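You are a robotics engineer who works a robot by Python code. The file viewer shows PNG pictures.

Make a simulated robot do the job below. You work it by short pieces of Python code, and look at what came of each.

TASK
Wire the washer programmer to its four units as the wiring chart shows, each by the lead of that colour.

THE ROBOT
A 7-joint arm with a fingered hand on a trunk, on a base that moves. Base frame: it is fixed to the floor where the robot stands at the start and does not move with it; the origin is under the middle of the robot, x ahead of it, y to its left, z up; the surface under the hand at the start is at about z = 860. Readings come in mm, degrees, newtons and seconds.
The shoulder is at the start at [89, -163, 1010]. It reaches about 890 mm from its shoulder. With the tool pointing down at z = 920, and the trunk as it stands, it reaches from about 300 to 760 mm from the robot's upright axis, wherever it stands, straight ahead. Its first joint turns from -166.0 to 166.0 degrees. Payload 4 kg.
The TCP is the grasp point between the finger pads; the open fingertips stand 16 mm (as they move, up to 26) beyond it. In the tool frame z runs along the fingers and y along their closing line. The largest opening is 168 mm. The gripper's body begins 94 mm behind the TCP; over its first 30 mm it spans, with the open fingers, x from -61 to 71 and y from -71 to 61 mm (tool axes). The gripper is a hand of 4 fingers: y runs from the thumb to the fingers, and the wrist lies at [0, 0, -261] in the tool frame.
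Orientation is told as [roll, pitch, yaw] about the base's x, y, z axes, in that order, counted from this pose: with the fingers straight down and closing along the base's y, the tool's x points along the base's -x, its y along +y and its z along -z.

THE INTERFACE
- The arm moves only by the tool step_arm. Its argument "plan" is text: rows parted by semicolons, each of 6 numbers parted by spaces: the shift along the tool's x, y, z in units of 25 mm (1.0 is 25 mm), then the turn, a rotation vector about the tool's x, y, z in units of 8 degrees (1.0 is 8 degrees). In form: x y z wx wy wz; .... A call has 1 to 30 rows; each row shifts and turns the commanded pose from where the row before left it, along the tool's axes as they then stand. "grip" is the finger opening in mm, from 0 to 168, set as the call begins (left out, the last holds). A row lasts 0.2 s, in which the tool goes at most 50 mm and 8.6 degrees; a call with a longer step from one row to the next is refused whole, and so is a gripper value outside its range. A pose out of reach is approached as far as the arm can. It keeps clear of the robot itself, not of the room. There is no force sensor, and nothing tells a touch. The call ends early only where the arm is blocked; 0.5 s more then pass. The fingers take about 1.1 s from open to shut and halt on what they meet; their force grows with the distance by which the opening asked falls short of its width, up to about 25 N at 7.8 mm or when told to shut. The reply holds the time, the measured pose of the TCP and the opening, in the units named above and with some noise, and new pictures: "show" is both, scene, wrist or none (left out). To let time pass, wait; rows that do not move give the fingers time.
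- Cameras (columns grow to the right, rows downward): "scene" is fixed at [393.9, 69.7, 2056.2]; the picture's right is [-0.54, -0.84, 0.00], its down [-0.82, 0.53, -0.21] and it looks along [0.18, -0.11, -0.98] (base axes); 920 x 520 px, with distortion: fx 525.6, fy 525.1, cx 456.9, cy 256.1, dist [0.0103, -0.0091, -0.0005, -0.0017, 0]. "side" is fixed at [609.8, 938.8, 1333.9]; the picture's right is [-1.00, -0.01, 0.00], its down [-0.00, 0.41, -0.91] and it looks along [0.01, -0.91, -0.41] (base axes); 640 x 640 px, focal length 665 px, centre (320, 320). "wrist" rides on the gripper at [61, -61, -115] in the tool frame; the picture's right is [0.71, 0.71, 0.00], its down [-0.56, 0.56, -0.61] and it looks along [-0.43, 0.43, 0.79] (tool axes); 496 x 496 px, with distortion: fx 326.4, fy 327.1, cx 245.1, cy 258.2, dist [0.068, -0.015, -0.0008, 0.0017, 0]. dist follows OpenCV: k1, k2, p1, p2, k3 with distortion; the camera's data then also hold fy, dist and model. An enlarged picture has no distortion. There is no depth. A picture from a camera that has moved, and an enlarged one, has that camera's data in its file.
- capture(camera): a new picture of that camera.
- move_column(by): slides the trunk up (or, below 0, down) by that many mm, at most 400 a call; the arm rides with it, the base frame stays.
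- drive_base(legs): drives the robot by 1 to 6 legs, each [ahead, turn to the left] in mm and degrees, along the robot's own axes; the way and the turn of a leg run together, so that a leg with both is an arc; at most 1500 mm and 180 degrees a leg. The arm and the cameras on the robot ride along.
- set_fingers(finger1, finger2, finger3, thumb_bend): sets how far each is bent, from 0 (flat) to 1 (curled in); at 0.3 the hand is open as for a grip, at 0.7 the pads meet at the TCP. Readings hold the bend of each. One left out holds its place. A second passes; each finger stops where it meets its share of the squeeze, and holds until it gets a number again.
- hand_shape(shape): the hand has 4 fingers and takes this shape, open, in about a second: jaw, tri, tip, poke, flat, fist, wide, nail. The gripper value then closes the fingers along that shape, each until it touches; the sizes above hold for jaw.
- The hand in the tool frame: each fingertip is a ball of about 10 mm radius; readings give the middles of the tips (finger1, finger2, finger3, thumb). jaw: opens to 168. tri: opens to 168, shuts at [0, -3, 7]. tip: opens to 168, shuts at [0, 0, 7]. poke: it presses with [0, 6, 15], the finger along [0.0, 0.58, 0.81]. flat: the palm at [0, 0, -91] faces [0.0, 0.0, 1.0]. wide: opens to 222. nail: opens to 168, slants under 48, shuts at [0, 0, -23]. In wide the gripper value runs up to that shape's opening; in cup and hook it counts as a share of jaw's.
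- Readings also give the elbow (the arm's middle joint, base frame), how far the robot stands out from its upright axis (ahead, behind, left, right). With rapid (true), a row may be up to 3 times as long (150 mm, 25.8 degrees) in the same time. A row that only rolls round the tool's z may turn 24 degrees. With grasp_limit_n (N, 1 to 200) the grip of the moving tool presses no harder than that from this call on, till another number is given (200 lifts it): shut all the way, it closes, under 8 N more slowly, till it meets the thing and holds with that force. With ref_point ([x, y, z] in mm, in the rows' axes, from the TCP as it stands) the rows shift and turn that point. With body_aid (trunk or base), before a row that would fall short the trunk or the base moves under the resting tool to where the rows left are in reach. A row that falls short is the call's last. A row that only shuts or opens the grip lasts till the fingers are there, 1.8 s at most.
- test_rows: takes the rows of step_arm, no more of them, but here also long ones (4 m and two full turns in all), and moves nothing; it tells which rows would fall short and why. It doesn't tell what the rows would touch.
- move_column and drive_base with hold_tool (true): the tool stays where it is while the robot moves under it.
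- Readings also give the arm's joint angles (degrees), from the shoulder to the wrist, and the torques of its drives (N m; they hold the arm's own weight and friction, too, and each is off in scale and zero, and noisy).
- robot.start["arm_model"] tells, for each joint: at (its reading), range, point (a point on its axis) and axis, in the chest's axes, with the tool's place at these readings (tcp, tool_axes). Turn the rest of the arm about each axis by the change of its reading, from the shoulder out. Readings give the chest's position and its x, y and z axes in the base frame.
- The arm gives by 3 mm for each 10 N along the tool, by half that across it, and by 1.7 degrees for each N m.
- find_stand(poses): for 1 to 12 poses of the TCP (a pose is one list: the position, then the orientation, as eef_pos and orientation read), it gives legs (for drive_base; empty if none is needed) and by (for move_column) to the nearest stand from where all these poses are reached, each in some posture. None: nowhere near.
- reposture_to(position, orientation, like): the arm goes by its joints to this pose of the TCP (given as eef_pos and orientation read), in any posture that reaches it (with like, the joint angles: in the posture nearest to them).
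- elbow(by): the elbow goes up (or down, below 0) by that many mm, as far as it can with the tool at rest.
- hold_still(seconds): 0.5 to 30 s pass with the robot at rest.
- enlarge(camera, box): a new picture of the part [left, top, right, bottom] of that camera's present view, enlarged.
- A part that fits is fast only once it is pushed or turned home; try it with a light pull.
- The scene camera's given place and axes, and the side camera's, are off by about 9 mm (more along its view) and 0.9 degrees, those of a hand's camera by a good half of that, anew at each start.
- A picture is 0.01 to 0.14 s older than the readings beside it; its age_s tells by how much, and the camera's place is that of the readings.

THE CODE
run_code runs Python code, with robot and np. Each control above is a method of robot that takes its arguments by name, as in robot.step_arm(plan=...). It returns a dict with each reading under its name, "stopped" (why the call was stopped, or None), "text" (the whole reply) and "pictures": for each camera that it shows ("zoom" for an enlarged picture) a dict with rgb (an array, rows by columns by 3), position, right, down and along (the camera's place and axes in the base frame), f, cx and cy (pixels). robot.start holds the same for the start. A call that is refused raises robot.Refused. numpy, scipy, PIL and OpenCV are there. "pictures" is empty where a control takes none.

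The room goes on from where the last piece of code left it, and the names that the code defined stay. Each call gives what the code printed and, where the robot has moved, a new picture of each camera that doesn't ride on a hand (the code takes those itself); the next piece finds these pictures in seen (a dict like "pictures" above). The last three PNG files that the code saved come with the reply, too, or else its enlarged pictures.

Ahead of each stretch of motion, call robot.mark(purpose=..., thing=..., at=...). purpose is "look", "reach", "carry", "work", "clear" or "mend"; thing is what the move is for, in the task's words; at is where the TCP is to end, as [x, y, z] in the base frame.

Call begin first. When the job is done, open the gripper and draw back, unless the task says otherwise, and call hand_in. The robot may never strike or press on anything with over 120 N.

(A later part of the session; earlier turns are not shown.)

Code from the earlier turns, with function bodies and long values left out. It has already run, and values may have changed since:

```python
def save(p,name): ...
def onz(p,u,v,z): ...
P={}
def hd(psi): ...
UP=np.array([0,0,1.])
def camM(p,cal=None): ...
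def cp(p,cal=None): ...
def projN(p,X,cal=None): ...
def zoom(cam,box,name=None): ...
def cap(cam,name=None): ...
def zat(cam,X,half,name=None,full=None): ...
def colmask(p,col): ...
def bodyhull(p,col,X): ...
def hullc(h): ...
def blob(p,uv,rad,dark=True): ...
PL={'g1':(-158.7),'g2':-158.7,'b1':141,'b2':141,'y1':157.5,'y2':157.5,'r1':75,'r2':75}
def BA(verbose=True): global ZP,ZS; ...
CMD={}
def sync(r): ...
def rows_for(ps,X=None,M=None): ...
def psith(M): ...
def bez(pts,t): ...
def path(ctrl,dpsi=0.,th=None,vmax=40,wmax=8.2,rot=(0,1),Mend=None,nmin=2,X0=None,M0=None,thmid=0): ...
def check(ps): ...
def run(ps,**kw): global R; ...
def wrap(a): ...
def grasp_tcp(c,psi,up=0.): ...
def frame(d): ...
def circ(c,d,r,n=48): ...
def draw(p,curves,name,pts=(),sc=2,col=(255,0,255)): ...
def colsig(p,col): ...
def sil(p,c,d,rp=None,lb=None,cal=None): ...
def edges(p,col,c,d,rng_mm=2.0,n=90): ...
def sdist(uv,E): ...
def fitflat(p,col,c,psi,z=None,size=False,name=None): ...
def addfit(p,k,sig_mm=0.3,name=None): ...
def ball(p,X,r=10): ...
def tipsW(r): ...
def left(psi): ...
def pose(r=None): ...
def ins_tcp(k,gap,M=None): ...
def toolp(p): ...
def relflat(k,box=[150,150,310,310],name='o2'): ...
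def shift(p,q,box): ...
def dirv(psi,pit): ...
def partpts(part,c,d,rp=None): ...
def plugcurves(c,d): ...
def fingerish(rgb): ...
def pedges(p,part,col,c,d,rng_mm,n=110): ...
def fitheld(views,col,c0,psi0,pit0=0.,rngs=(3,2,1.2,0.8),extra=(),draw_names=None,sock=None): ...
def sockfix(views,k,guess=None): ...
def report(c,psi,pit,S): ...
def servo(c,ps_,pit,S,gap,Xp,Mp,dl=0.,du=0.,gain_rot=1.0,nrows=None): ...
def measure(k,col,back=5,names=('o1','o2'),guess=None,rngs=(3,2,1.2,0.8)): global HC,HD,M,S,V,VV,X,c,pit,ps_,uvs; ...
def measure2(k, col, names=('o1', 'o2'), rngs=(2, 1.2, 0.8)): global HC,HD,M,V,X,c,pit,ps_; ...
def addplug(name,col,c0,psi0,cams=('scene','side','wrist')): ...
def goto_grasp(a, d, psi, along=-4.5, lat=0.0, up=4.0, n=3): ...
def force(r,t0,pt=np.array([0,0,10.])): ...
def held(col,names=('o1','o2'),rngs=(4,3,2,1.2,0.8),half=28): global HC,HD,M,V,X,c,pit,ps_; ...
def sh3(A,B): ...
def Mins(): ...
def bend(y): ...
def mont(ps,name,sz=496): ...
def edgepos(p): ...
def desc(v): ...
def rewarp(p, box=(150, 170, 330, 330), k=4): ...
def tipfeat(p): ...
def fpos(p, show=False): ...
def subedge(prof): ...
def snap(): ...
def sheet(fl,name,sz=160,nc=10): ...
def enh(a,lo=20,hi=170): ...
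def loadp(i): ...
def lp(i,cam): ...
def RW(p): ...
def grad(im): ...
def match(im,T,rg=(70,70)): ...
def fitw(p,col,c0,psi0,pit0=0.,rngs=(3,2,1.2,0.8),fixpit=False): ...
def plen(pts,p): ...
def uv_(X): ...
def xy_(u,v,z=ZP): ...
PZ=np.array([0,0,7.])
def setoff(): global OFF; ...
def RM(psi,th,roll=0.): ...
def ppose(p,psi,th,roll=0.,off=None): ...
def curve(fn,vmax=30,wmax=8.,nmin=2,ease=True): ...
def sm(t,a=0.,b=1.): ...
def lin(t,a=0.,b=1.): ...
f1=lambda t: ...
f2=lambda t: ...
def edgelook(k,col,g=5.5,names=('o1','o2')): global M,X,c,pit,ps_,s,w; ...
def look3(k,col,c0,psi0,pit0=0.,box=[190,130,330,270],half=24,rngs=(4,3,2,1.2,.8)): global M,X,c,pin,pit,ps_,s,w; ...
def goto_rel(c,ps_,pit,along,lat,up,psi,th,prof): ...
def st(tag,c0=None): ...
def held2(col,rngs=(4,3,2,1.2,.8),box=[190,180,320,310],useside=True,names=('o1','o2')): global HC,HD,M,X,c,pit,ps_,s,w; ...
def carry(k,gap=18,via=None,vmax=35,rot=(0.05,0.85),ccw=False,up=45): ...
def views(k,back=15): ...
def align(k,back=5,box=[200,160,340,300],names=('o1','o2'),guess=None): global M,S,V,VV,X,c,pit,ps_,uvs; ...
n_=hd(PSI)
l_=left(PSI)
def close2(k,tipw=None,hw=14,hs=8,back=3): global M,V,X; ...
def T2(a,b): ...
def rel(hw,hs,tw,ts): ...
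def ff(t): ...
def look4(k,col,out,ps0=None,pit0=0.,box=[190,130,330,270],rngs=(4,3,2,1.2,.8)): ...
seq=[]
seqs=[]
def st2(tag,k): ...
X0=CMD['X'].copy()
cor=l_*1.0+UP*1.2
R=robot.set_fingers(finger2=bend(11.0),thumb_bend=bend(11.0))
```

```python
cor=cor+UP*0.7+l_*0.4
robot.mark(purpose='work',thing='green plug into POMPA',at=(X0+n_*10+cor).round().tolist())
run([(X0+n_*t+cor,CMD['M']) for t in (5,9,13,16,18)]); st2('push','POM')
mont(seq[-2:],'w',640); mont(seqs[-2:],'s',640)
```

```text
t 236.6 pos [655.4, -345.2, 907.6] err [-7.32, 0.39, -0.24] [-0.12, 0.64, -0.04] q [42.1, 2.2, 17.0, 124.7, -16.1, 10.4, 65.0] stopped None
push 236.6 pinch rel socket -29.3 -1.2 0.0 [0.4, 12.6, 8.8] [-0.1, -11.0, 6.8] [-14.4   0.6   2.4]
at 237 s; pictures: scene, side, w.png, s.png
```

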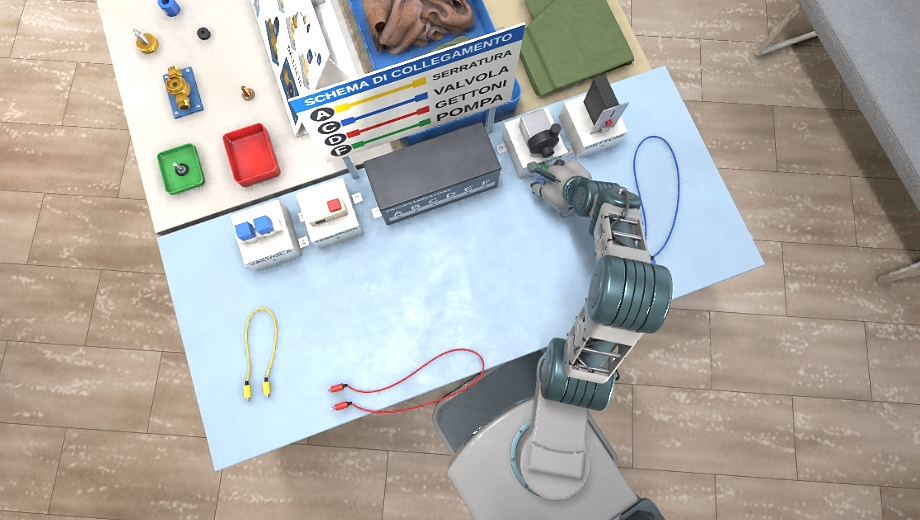

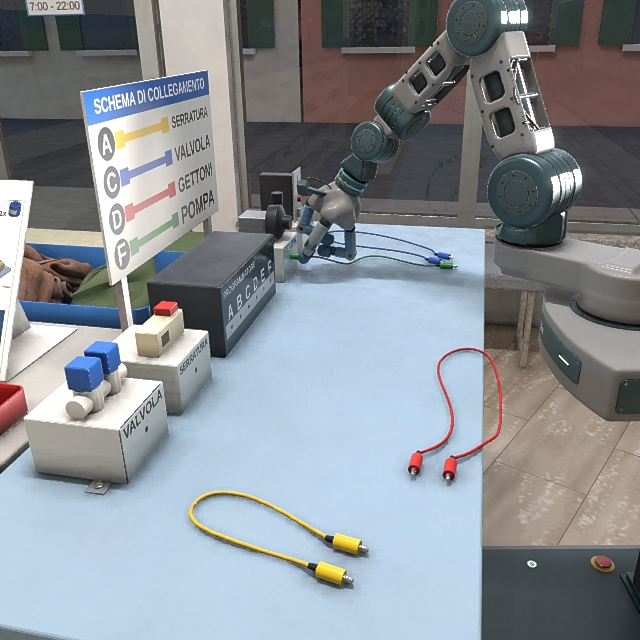

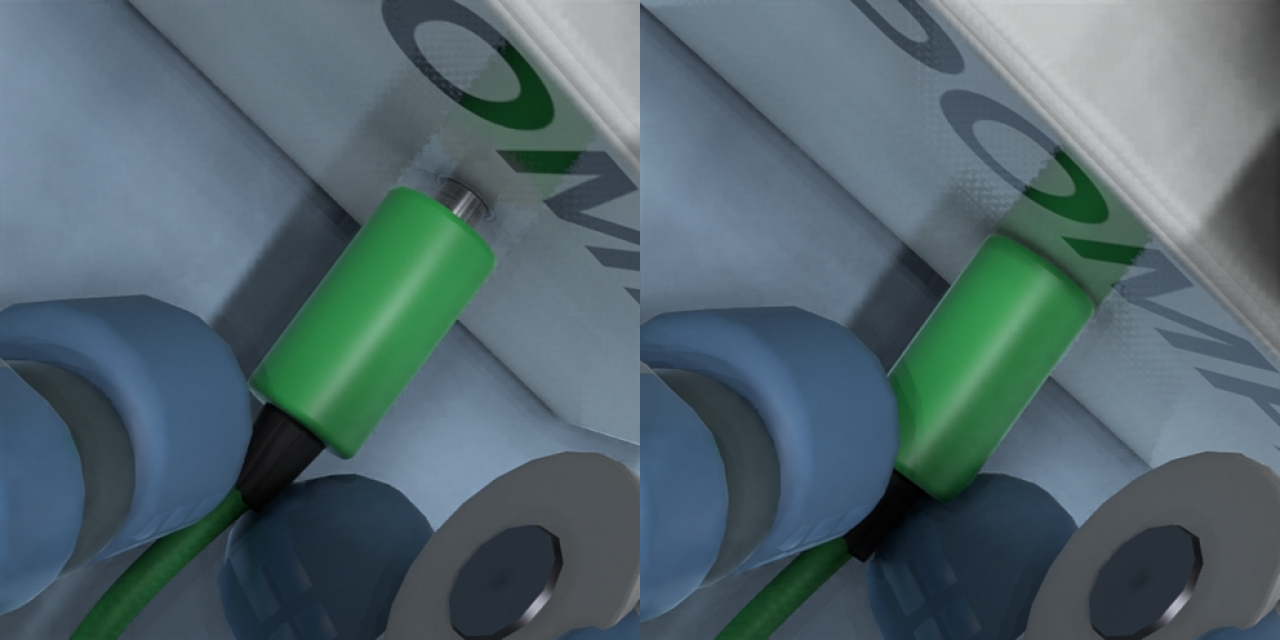

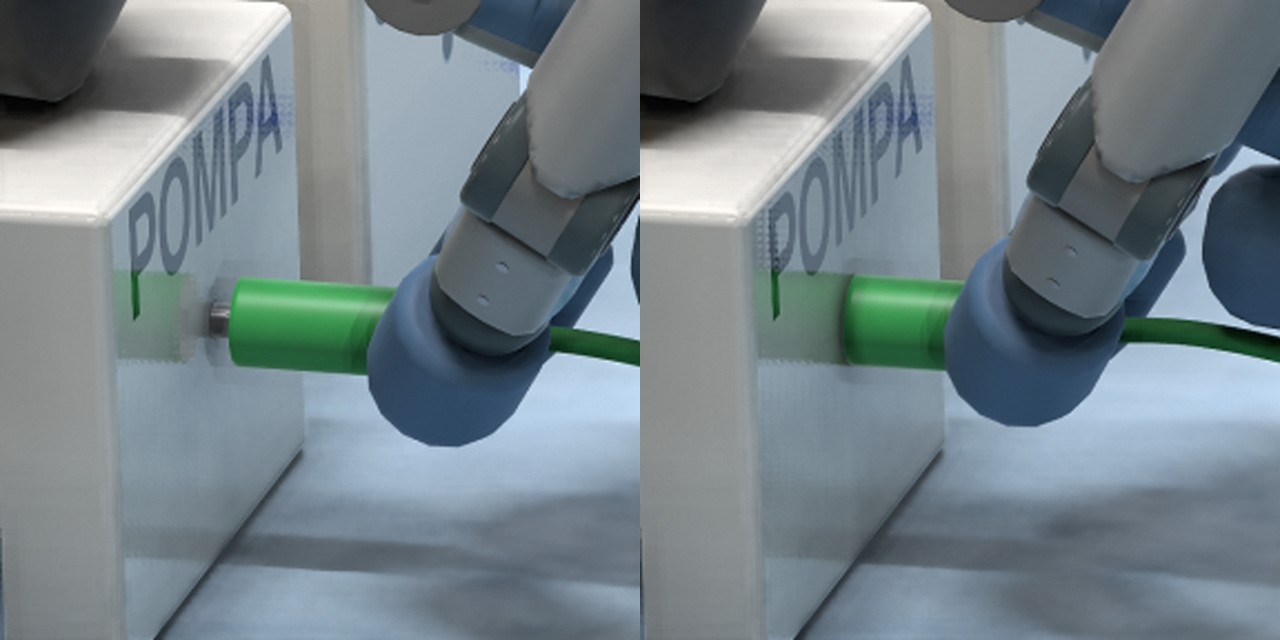

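```python
run([(X0+n_*t+cor,CMD['M']) for t in (14,10,7.5)]); st2('pull','POM')
mont(seq[-2:],'w',640); mont(seqs[-2:],'s',640)
```

```text
t 237.7 pos [650.4, -343.2, 908.3] err [-2.06, 0.13, 0.46] [-0.25, 0.05, 0.16] q [42.5, 2.4, 16.0, 126.4, -16.6, 9.4, 64.2] stopped None
pull 237.7 pinch rel socket -33.3 1.2 -0.3 [-0.5, 11.9, 8.9] [0.3, -12.0, 6.5] [ 2.5  0.2 -1.2]
at 238 s; pictures: scene, side, w.png, s.png
```

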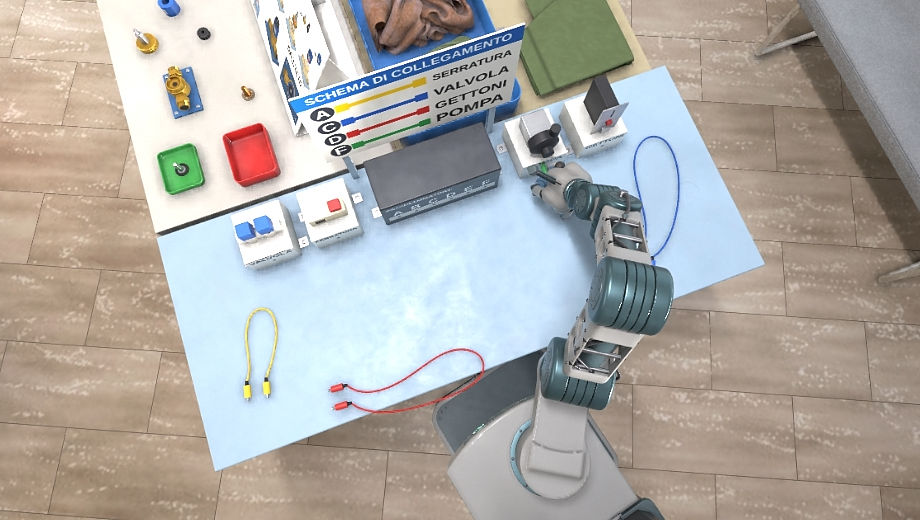

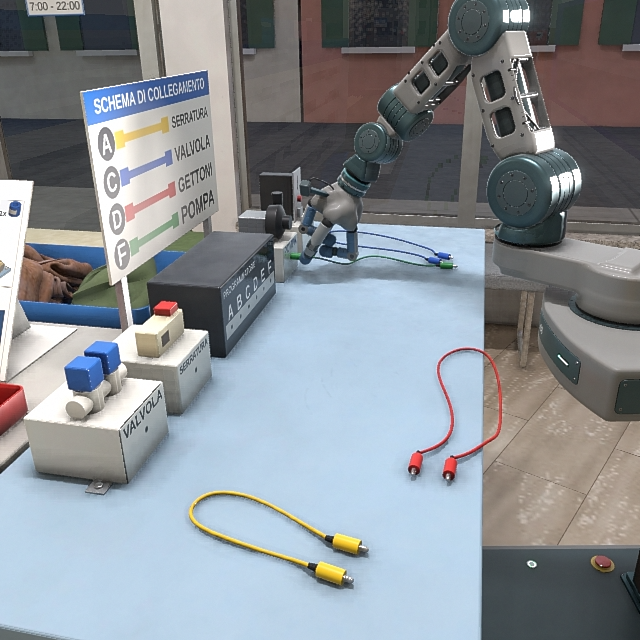

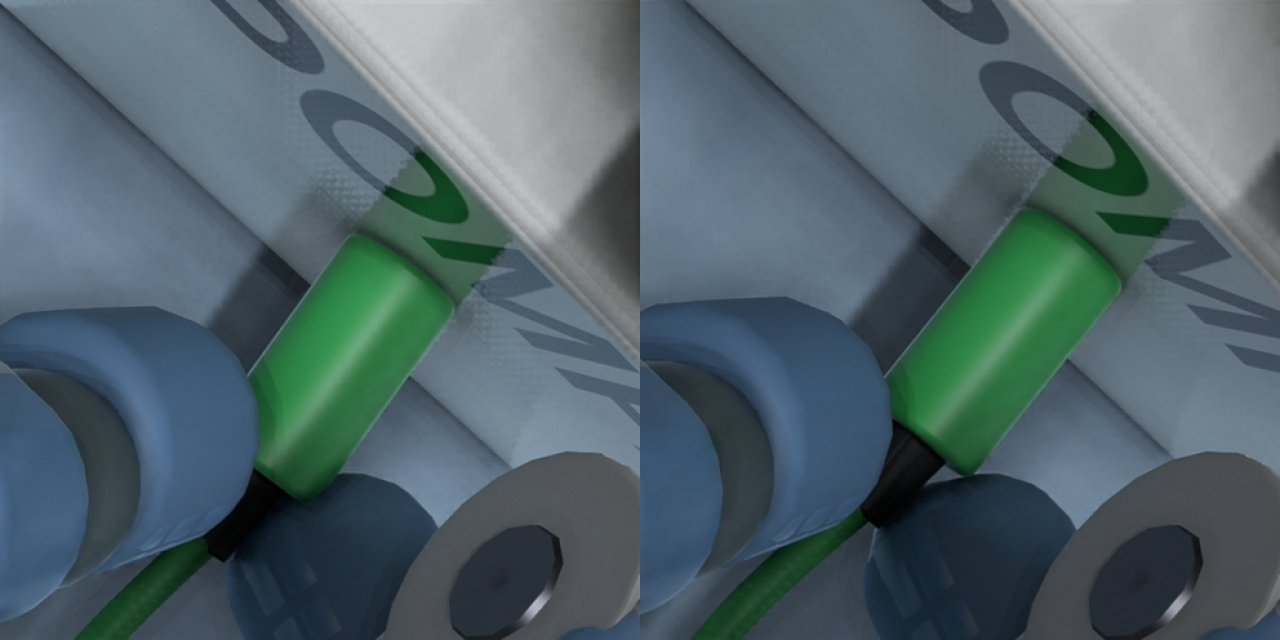

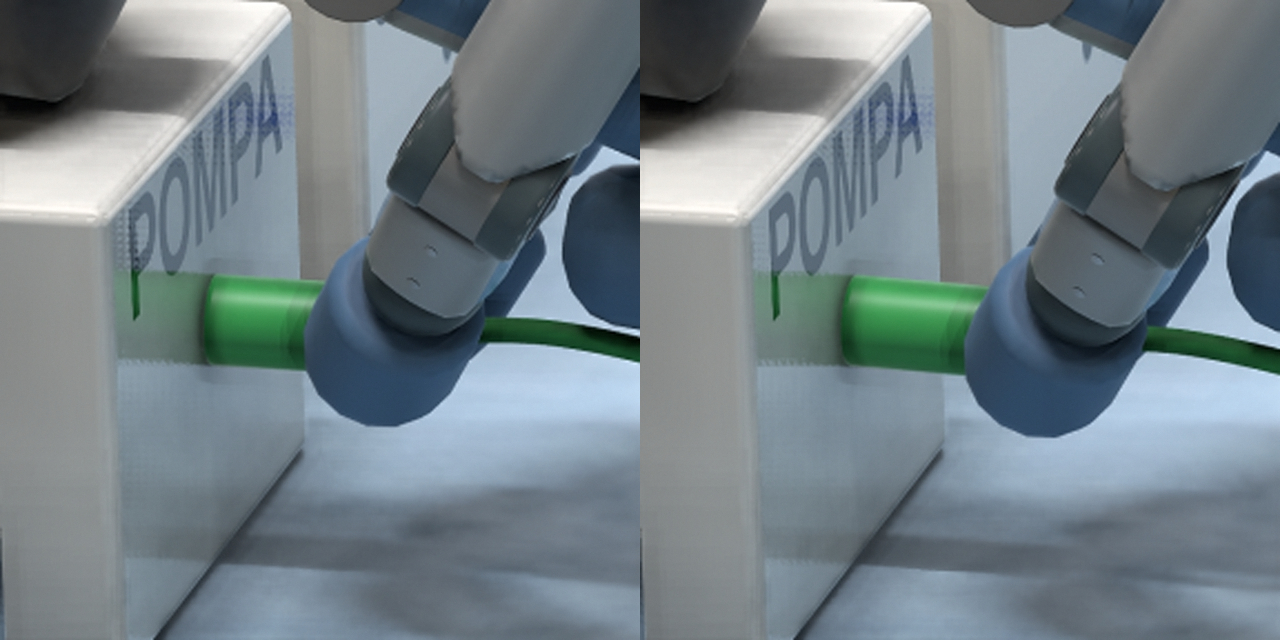

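```python
s=zoom('side',[350,205,490,345],'t1'); sc=zoom('scene',[560,130,760,300],'t2')
```

```text
at 238 s; pictures: t1.png, t2.png
```

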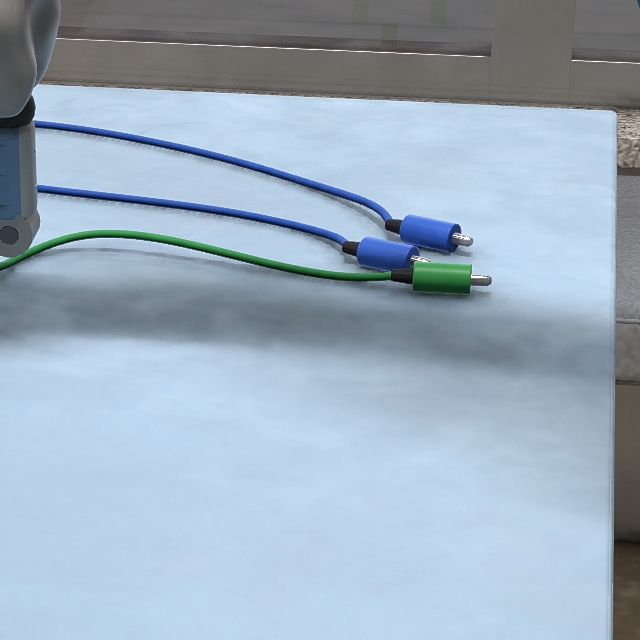

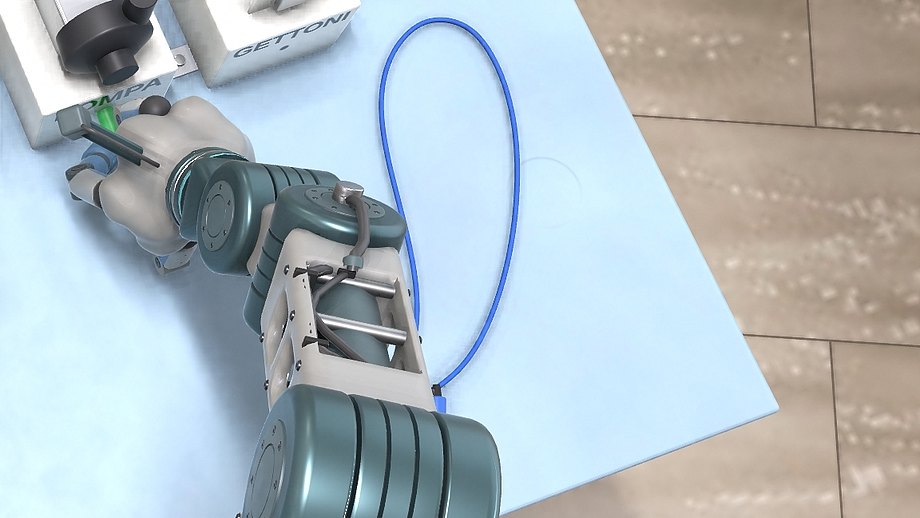

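```python
q=cp(s)
for nm,uv in [('g2',(442,278)),('g2tip',(491,281)),('g2boot',(392,275)),('b1',(384,253)),('b1tip',(428,261)),('b2',(430,233)),('b2tip',(472,241)),('cable',(340,276)),('cable',(280,267)),('cable',(220,252))]:
    X_=onz(q,*uv,ZP if nm!='cable' else 865); print(nm,X_,uv_(X_))
print(uv_(P['b1']),uv_(P['b2']),uv_(P['POM']),uv_(P['F']))
a=fitflat(s,'g',onz(q,442,278,ZP),170.,name='t1'); print(a)
```

```text
g2 [ 365.7  -373.79  869.27] [ 77.07 311.8 ]
g2tip [ 344.37 -368.89  869.27] [ 55.18 311.99]
g2boot [ 387.64 -378.75  869.27] [ 99.55 311.69]
b1 [ 386.7  -409.62  869.27] [105.29 281.33]
b1tip [ 368.22 -397.52  869.27] [ 84.64 289.17]
b2 [ 360.77 -437.8   869.27] [ 86.05 248.23]
b2tip [ 343.1  -425.28  869.27] [ 66.1  256.65]
cable [ 409.53 -390.41  865.  ] [123.45 305.01]
cable [ 435.52 -404.02  865.  ] [151.76 297.33]
cable [ 461.12 -426.51  865.  ] [181.61 280.89]
[103.4  285.04] [ 86.23 248.6 ] [387.01 401.52] [386.87 545.14]
(array([ 366.14, -375.06,  869.27]), np.float64(165.81652384170891), array([ 6.75, 25.6 ]), 90, 0.2203332851434332)
at 238 s; pictures: t1.png
```

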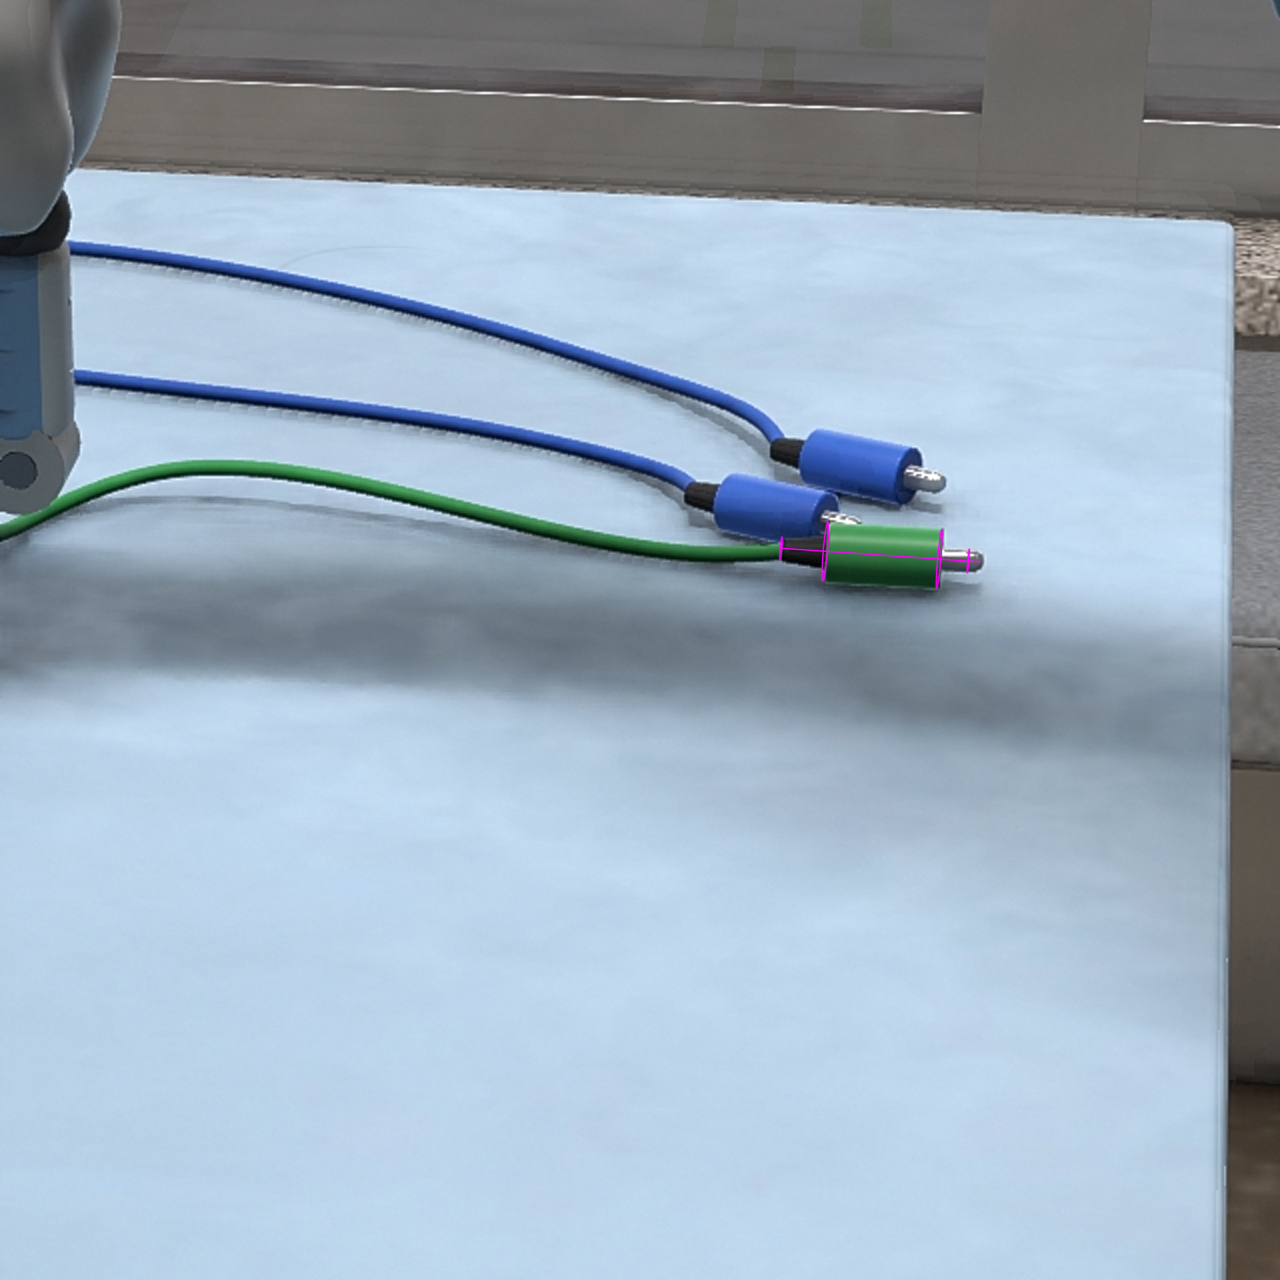

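```python
P['g2']=np.array([366.3,-372.5,ZP]); PL['g2']=166.5
OFF=np.array([0.8,0.8,-0.5])
def tofork(k,th=27,up=17,back=25.5,lift=45,dps=None,rot=(0.12,0.95),extra=[]):
    Xe,Me=ppose(P[k]-hd(PL[k])*back+UP*up,PL[k],th); X0=CMD['X']; p0=psith(CMD['M'])[0]
    if dps is None: dps=(PL[k]-p0)%360
    return path([X0-n_*12+UP*lift,X0-n_*70+UP*lift]+extra+[Xe+UP*55,Xe],dpsi=dps,th=th,vmax=38,rot=rot)
ps=tofork('g2'); print(len(ps),check(ps)[:120])
print(np.array([np.r_[uv_(p[0]),p[0][2],psith(p[1])] for p in ps[:4]+ps[4::3]]).round())
```

```text
24 every row is in reach
fingertips at the last pose, as now bent (base frame): [[438.0, -389.0, 929.0], [392.0, -366.0, 88
[[342. 403. 924. -12.  32.]
 [336. 402. 930.  -5.  32.]
 [330. 401. 934.   3.  32.]
 [322. 400. 937.  11.  31.]
 [314. 398. 939.  19.  31.]
 [285. 389. 944.  44.  30.]
 [248. 376. 945.  68.  30.]
 [207. 360. 942.  92.  29.]
 [166. 342. 934. 116.  28.]
 [132. 326. 922. 141.  28.]
 [110. 315. 904. 165.  27.]]
at 238 s; pictures: scene, side
```

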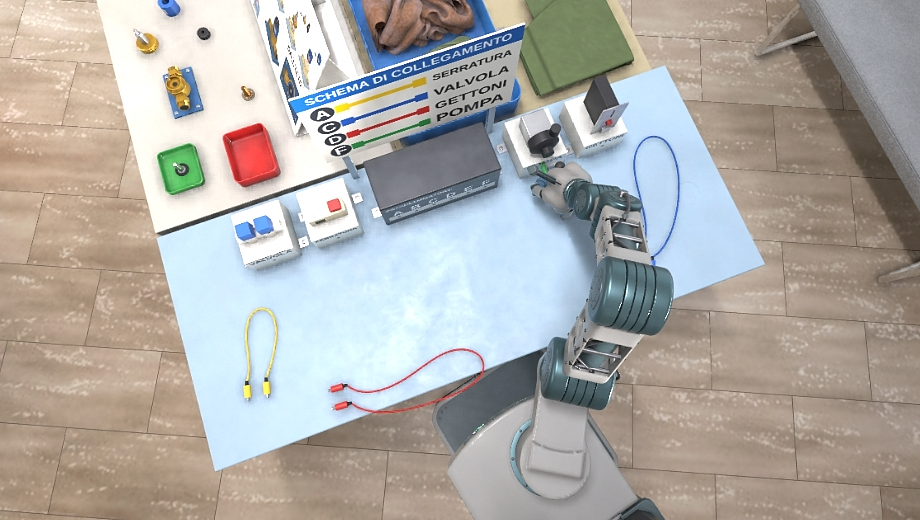

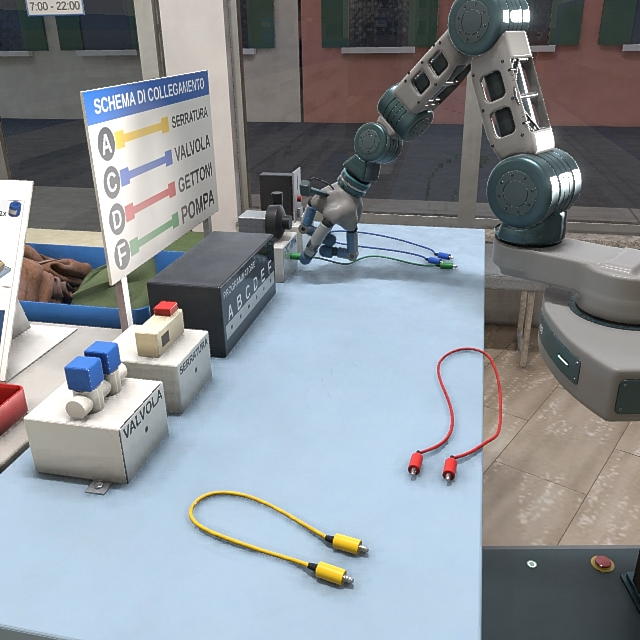

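```python
Xs=CMD['X'].copy(); pre=[(Xs-n_*4+UP*0.5,CMD['M']),(Xs-n_*7+UP*5,CMD['M'])]
sv=dict(CMD); CMD['X']=pre[-1][0]; ps=pre+tofork('g2',lift=40); CMD.update(sv)
robot.mark(purpose='reach',thing='second green plug',at=ps[-1][0].round().tolist())
run(ps,grasp_limit_n=10); print(R['fingertips'])
a,d=relflat('g2',[190,110,350,270],'o2'); print(uv_(a[0]),setoff())
save(zat('side',P['POM']-n_*20,30),'o1.png')
```

```text
t 243.4 pos [393.9, -377.5, 891.6] err [-1.09, 0.89, -0.41] [0.22, 0.15, 0.01] q [114.8, -75.0, 63.7, 47.0, -70.6, 102.3, -43.6] stopped None
[[-24.2, 0.0, -52.8], [0.6, 9.8, 5.8], [-20.4, 0.8, -25.2], [-0.6, -11.3, 7.4]]
g2 [ 366.46 -375.37  869.27] 168.2 (82, 0.05840123288049735) pinch rel: along -24.8 left -1.9 up 17.5 psi tool 166.5 tcp [ 394.21 -379.37  893.  ]
[ 78.14 310.42] [ 0.78  0.98 -0.99]
at 243 s; pictures: scene, side, o2.png, o1.png
```

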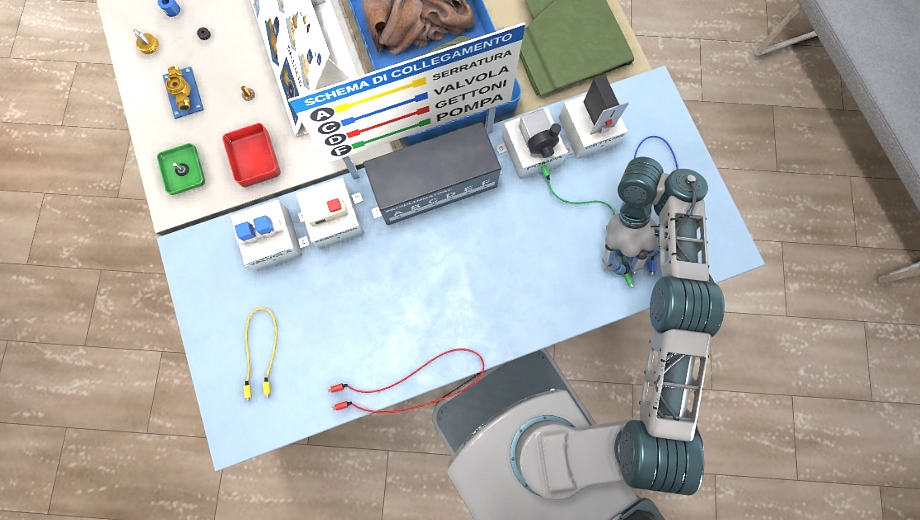

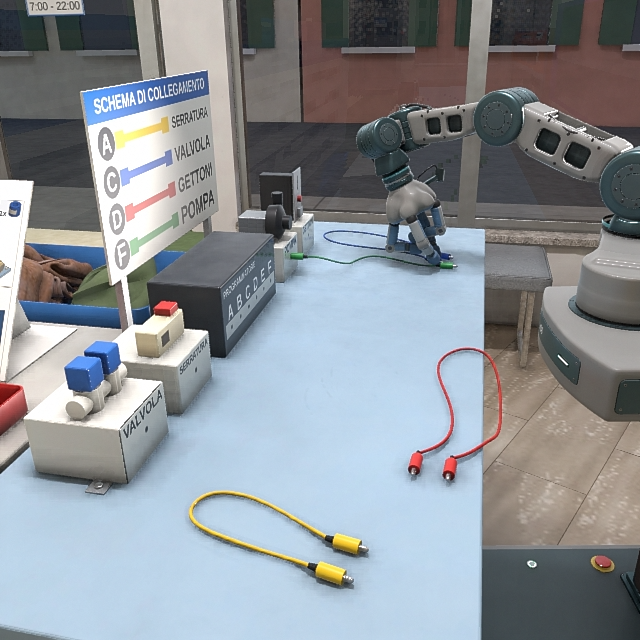

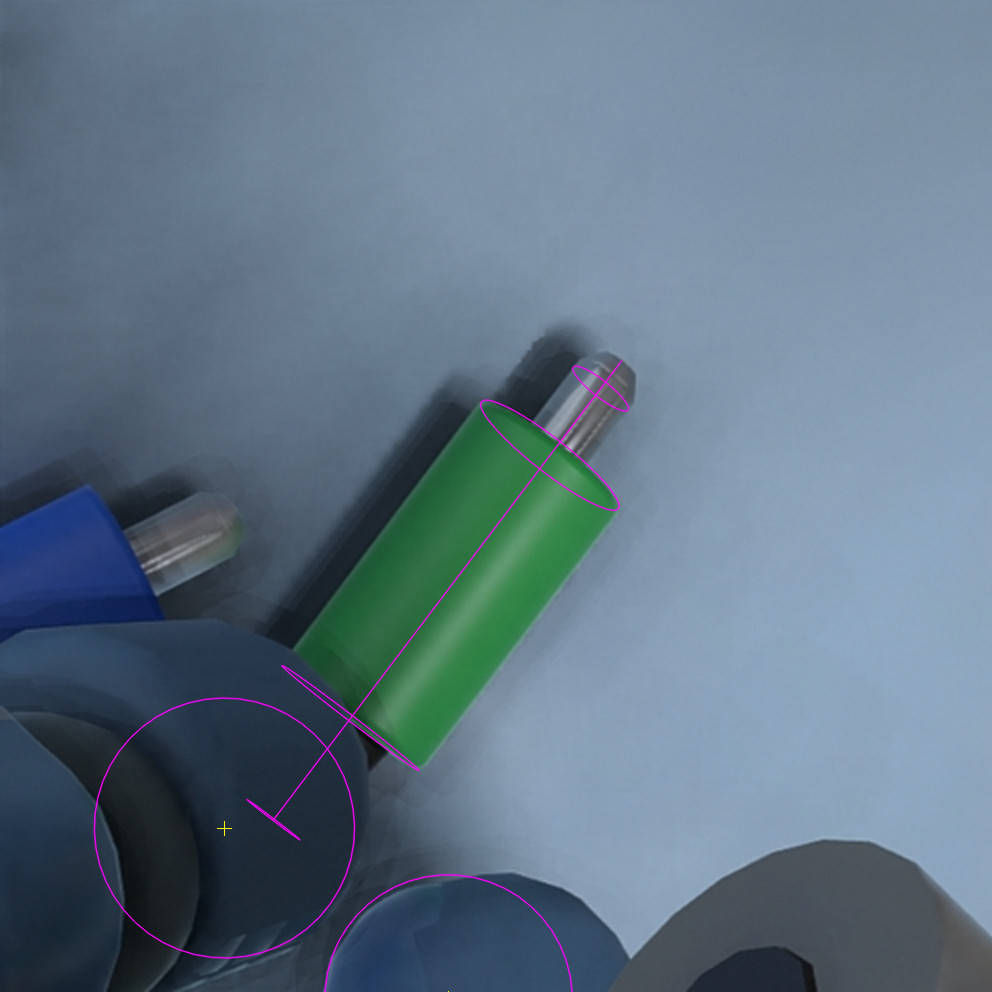

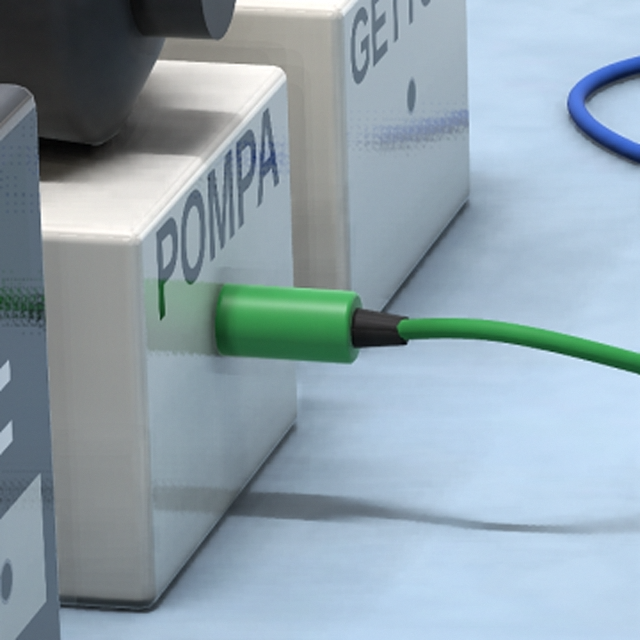

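```python
OFF[2]=-0.5
def forkpath(a,uvs,h_end,depth=5.8,th=27,steer=0.6,vmax=14,lat=-0.9,back=25.):
    p0=a[0]-hd(a[1])*back+left(a[1])*lat; p0[2]=ZP+depth
    ctrl=[p0,p0+hd(a[1])*uvs[0]]+[xy_(u,v,ZP+depth) for u,v in uvs[1:]]
    def fn(t):
        p=bez(ctrl,t); dv=bez(ctrl,min(1,t+1e-3))-bez(ctrl,max(0,t-1e-3)); hh=np.degrees(np.arctan2(dv[1],dv[0])); base=a[1]+wrap(h_end-a[1])*t
        return ppose(p,base+steer*wrap(hh-base),th)
    return [ppose(p0+UP*5,a[1],th),ppose(p0,a[1],th)]+curve(fn,vmax=vmax,wmax=5),p0
ps,p0=forkpath(a,[32,(60,382),(30,382)],167.5,steer=0.55)
print(len(ps),check(ps)[:100]); print(np.array([np.r_[uv_(p[0]+p[1]@PZ-OFF),psith(p[1])[0]] for p in ps]).round().tolist())
robot.mark(purpose='carry',thing='second green plug to the table edge',at=ps[-1][0].round().tolist())
run(ps); X,M=toolp(cap('wrist')); c0=X+M@PZ+hd(167)*19; c0[2]=ZP
look3('g2','g',c0,165.,rngs=(6,4,3,2,1.2,.8))
```

```text
19 every row is in reach
fingertips at the last pose, as now bent (base frame): [[381.0, -305.0, 918.0]
[[103.0, 312.0, 168.0], [103.0, 312.0, 168.0], [101.0, 312.0, 166.0], [98.0, 312.0, 161.0], [95.0, 313.0, 156.0], [92.0, 315.0, 152.0], [88.0, 317.0, 147.0], [83.0, 322.0, 142.0], [76.0, 330.0, 138.0], [69.0, 341.0, 135.0], [62.0, 352.0, 135.0], [55.0, 363.0, 137.0], [48.0, 372.0, 142.0], [44.0, 377.0, 146.0], [40.0, 379.0, 151.0], [37.0, 381.0, 156.0], [34.0, 382.0, 160.0], [31.0, 382.0, 165.0], [30.0, 382.0, 167.0]]
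t 248.3 pos [336.5, -295.4, 882.0] err [-2.26, -0.6, 1.19] [-0.11, 0.33, 0.04] q [123.3, -101.1, 37.3, 93.5, 18.5, 75.4, -116.5] stopped None
edges [('wrist', 'body', 85), ('wrist', 'boot', 13), ('side', 'body', 51), ('side', 'boot', 0)] med res 0.082 rp 6.7
c [ 319.31 -294.85  869.21] uv [ 14.74 378.88] psi 181.4 pit 0.1 pinch along -16.1 left 0.9 up 8.0 pinch uv [ 30.64 381.83] z 14.7 [-0.3, 12.6, 7.6] [-0.3, -11.9, 7.0]
at 249 s; pictures: scene, side, o1.png, o2.png
```

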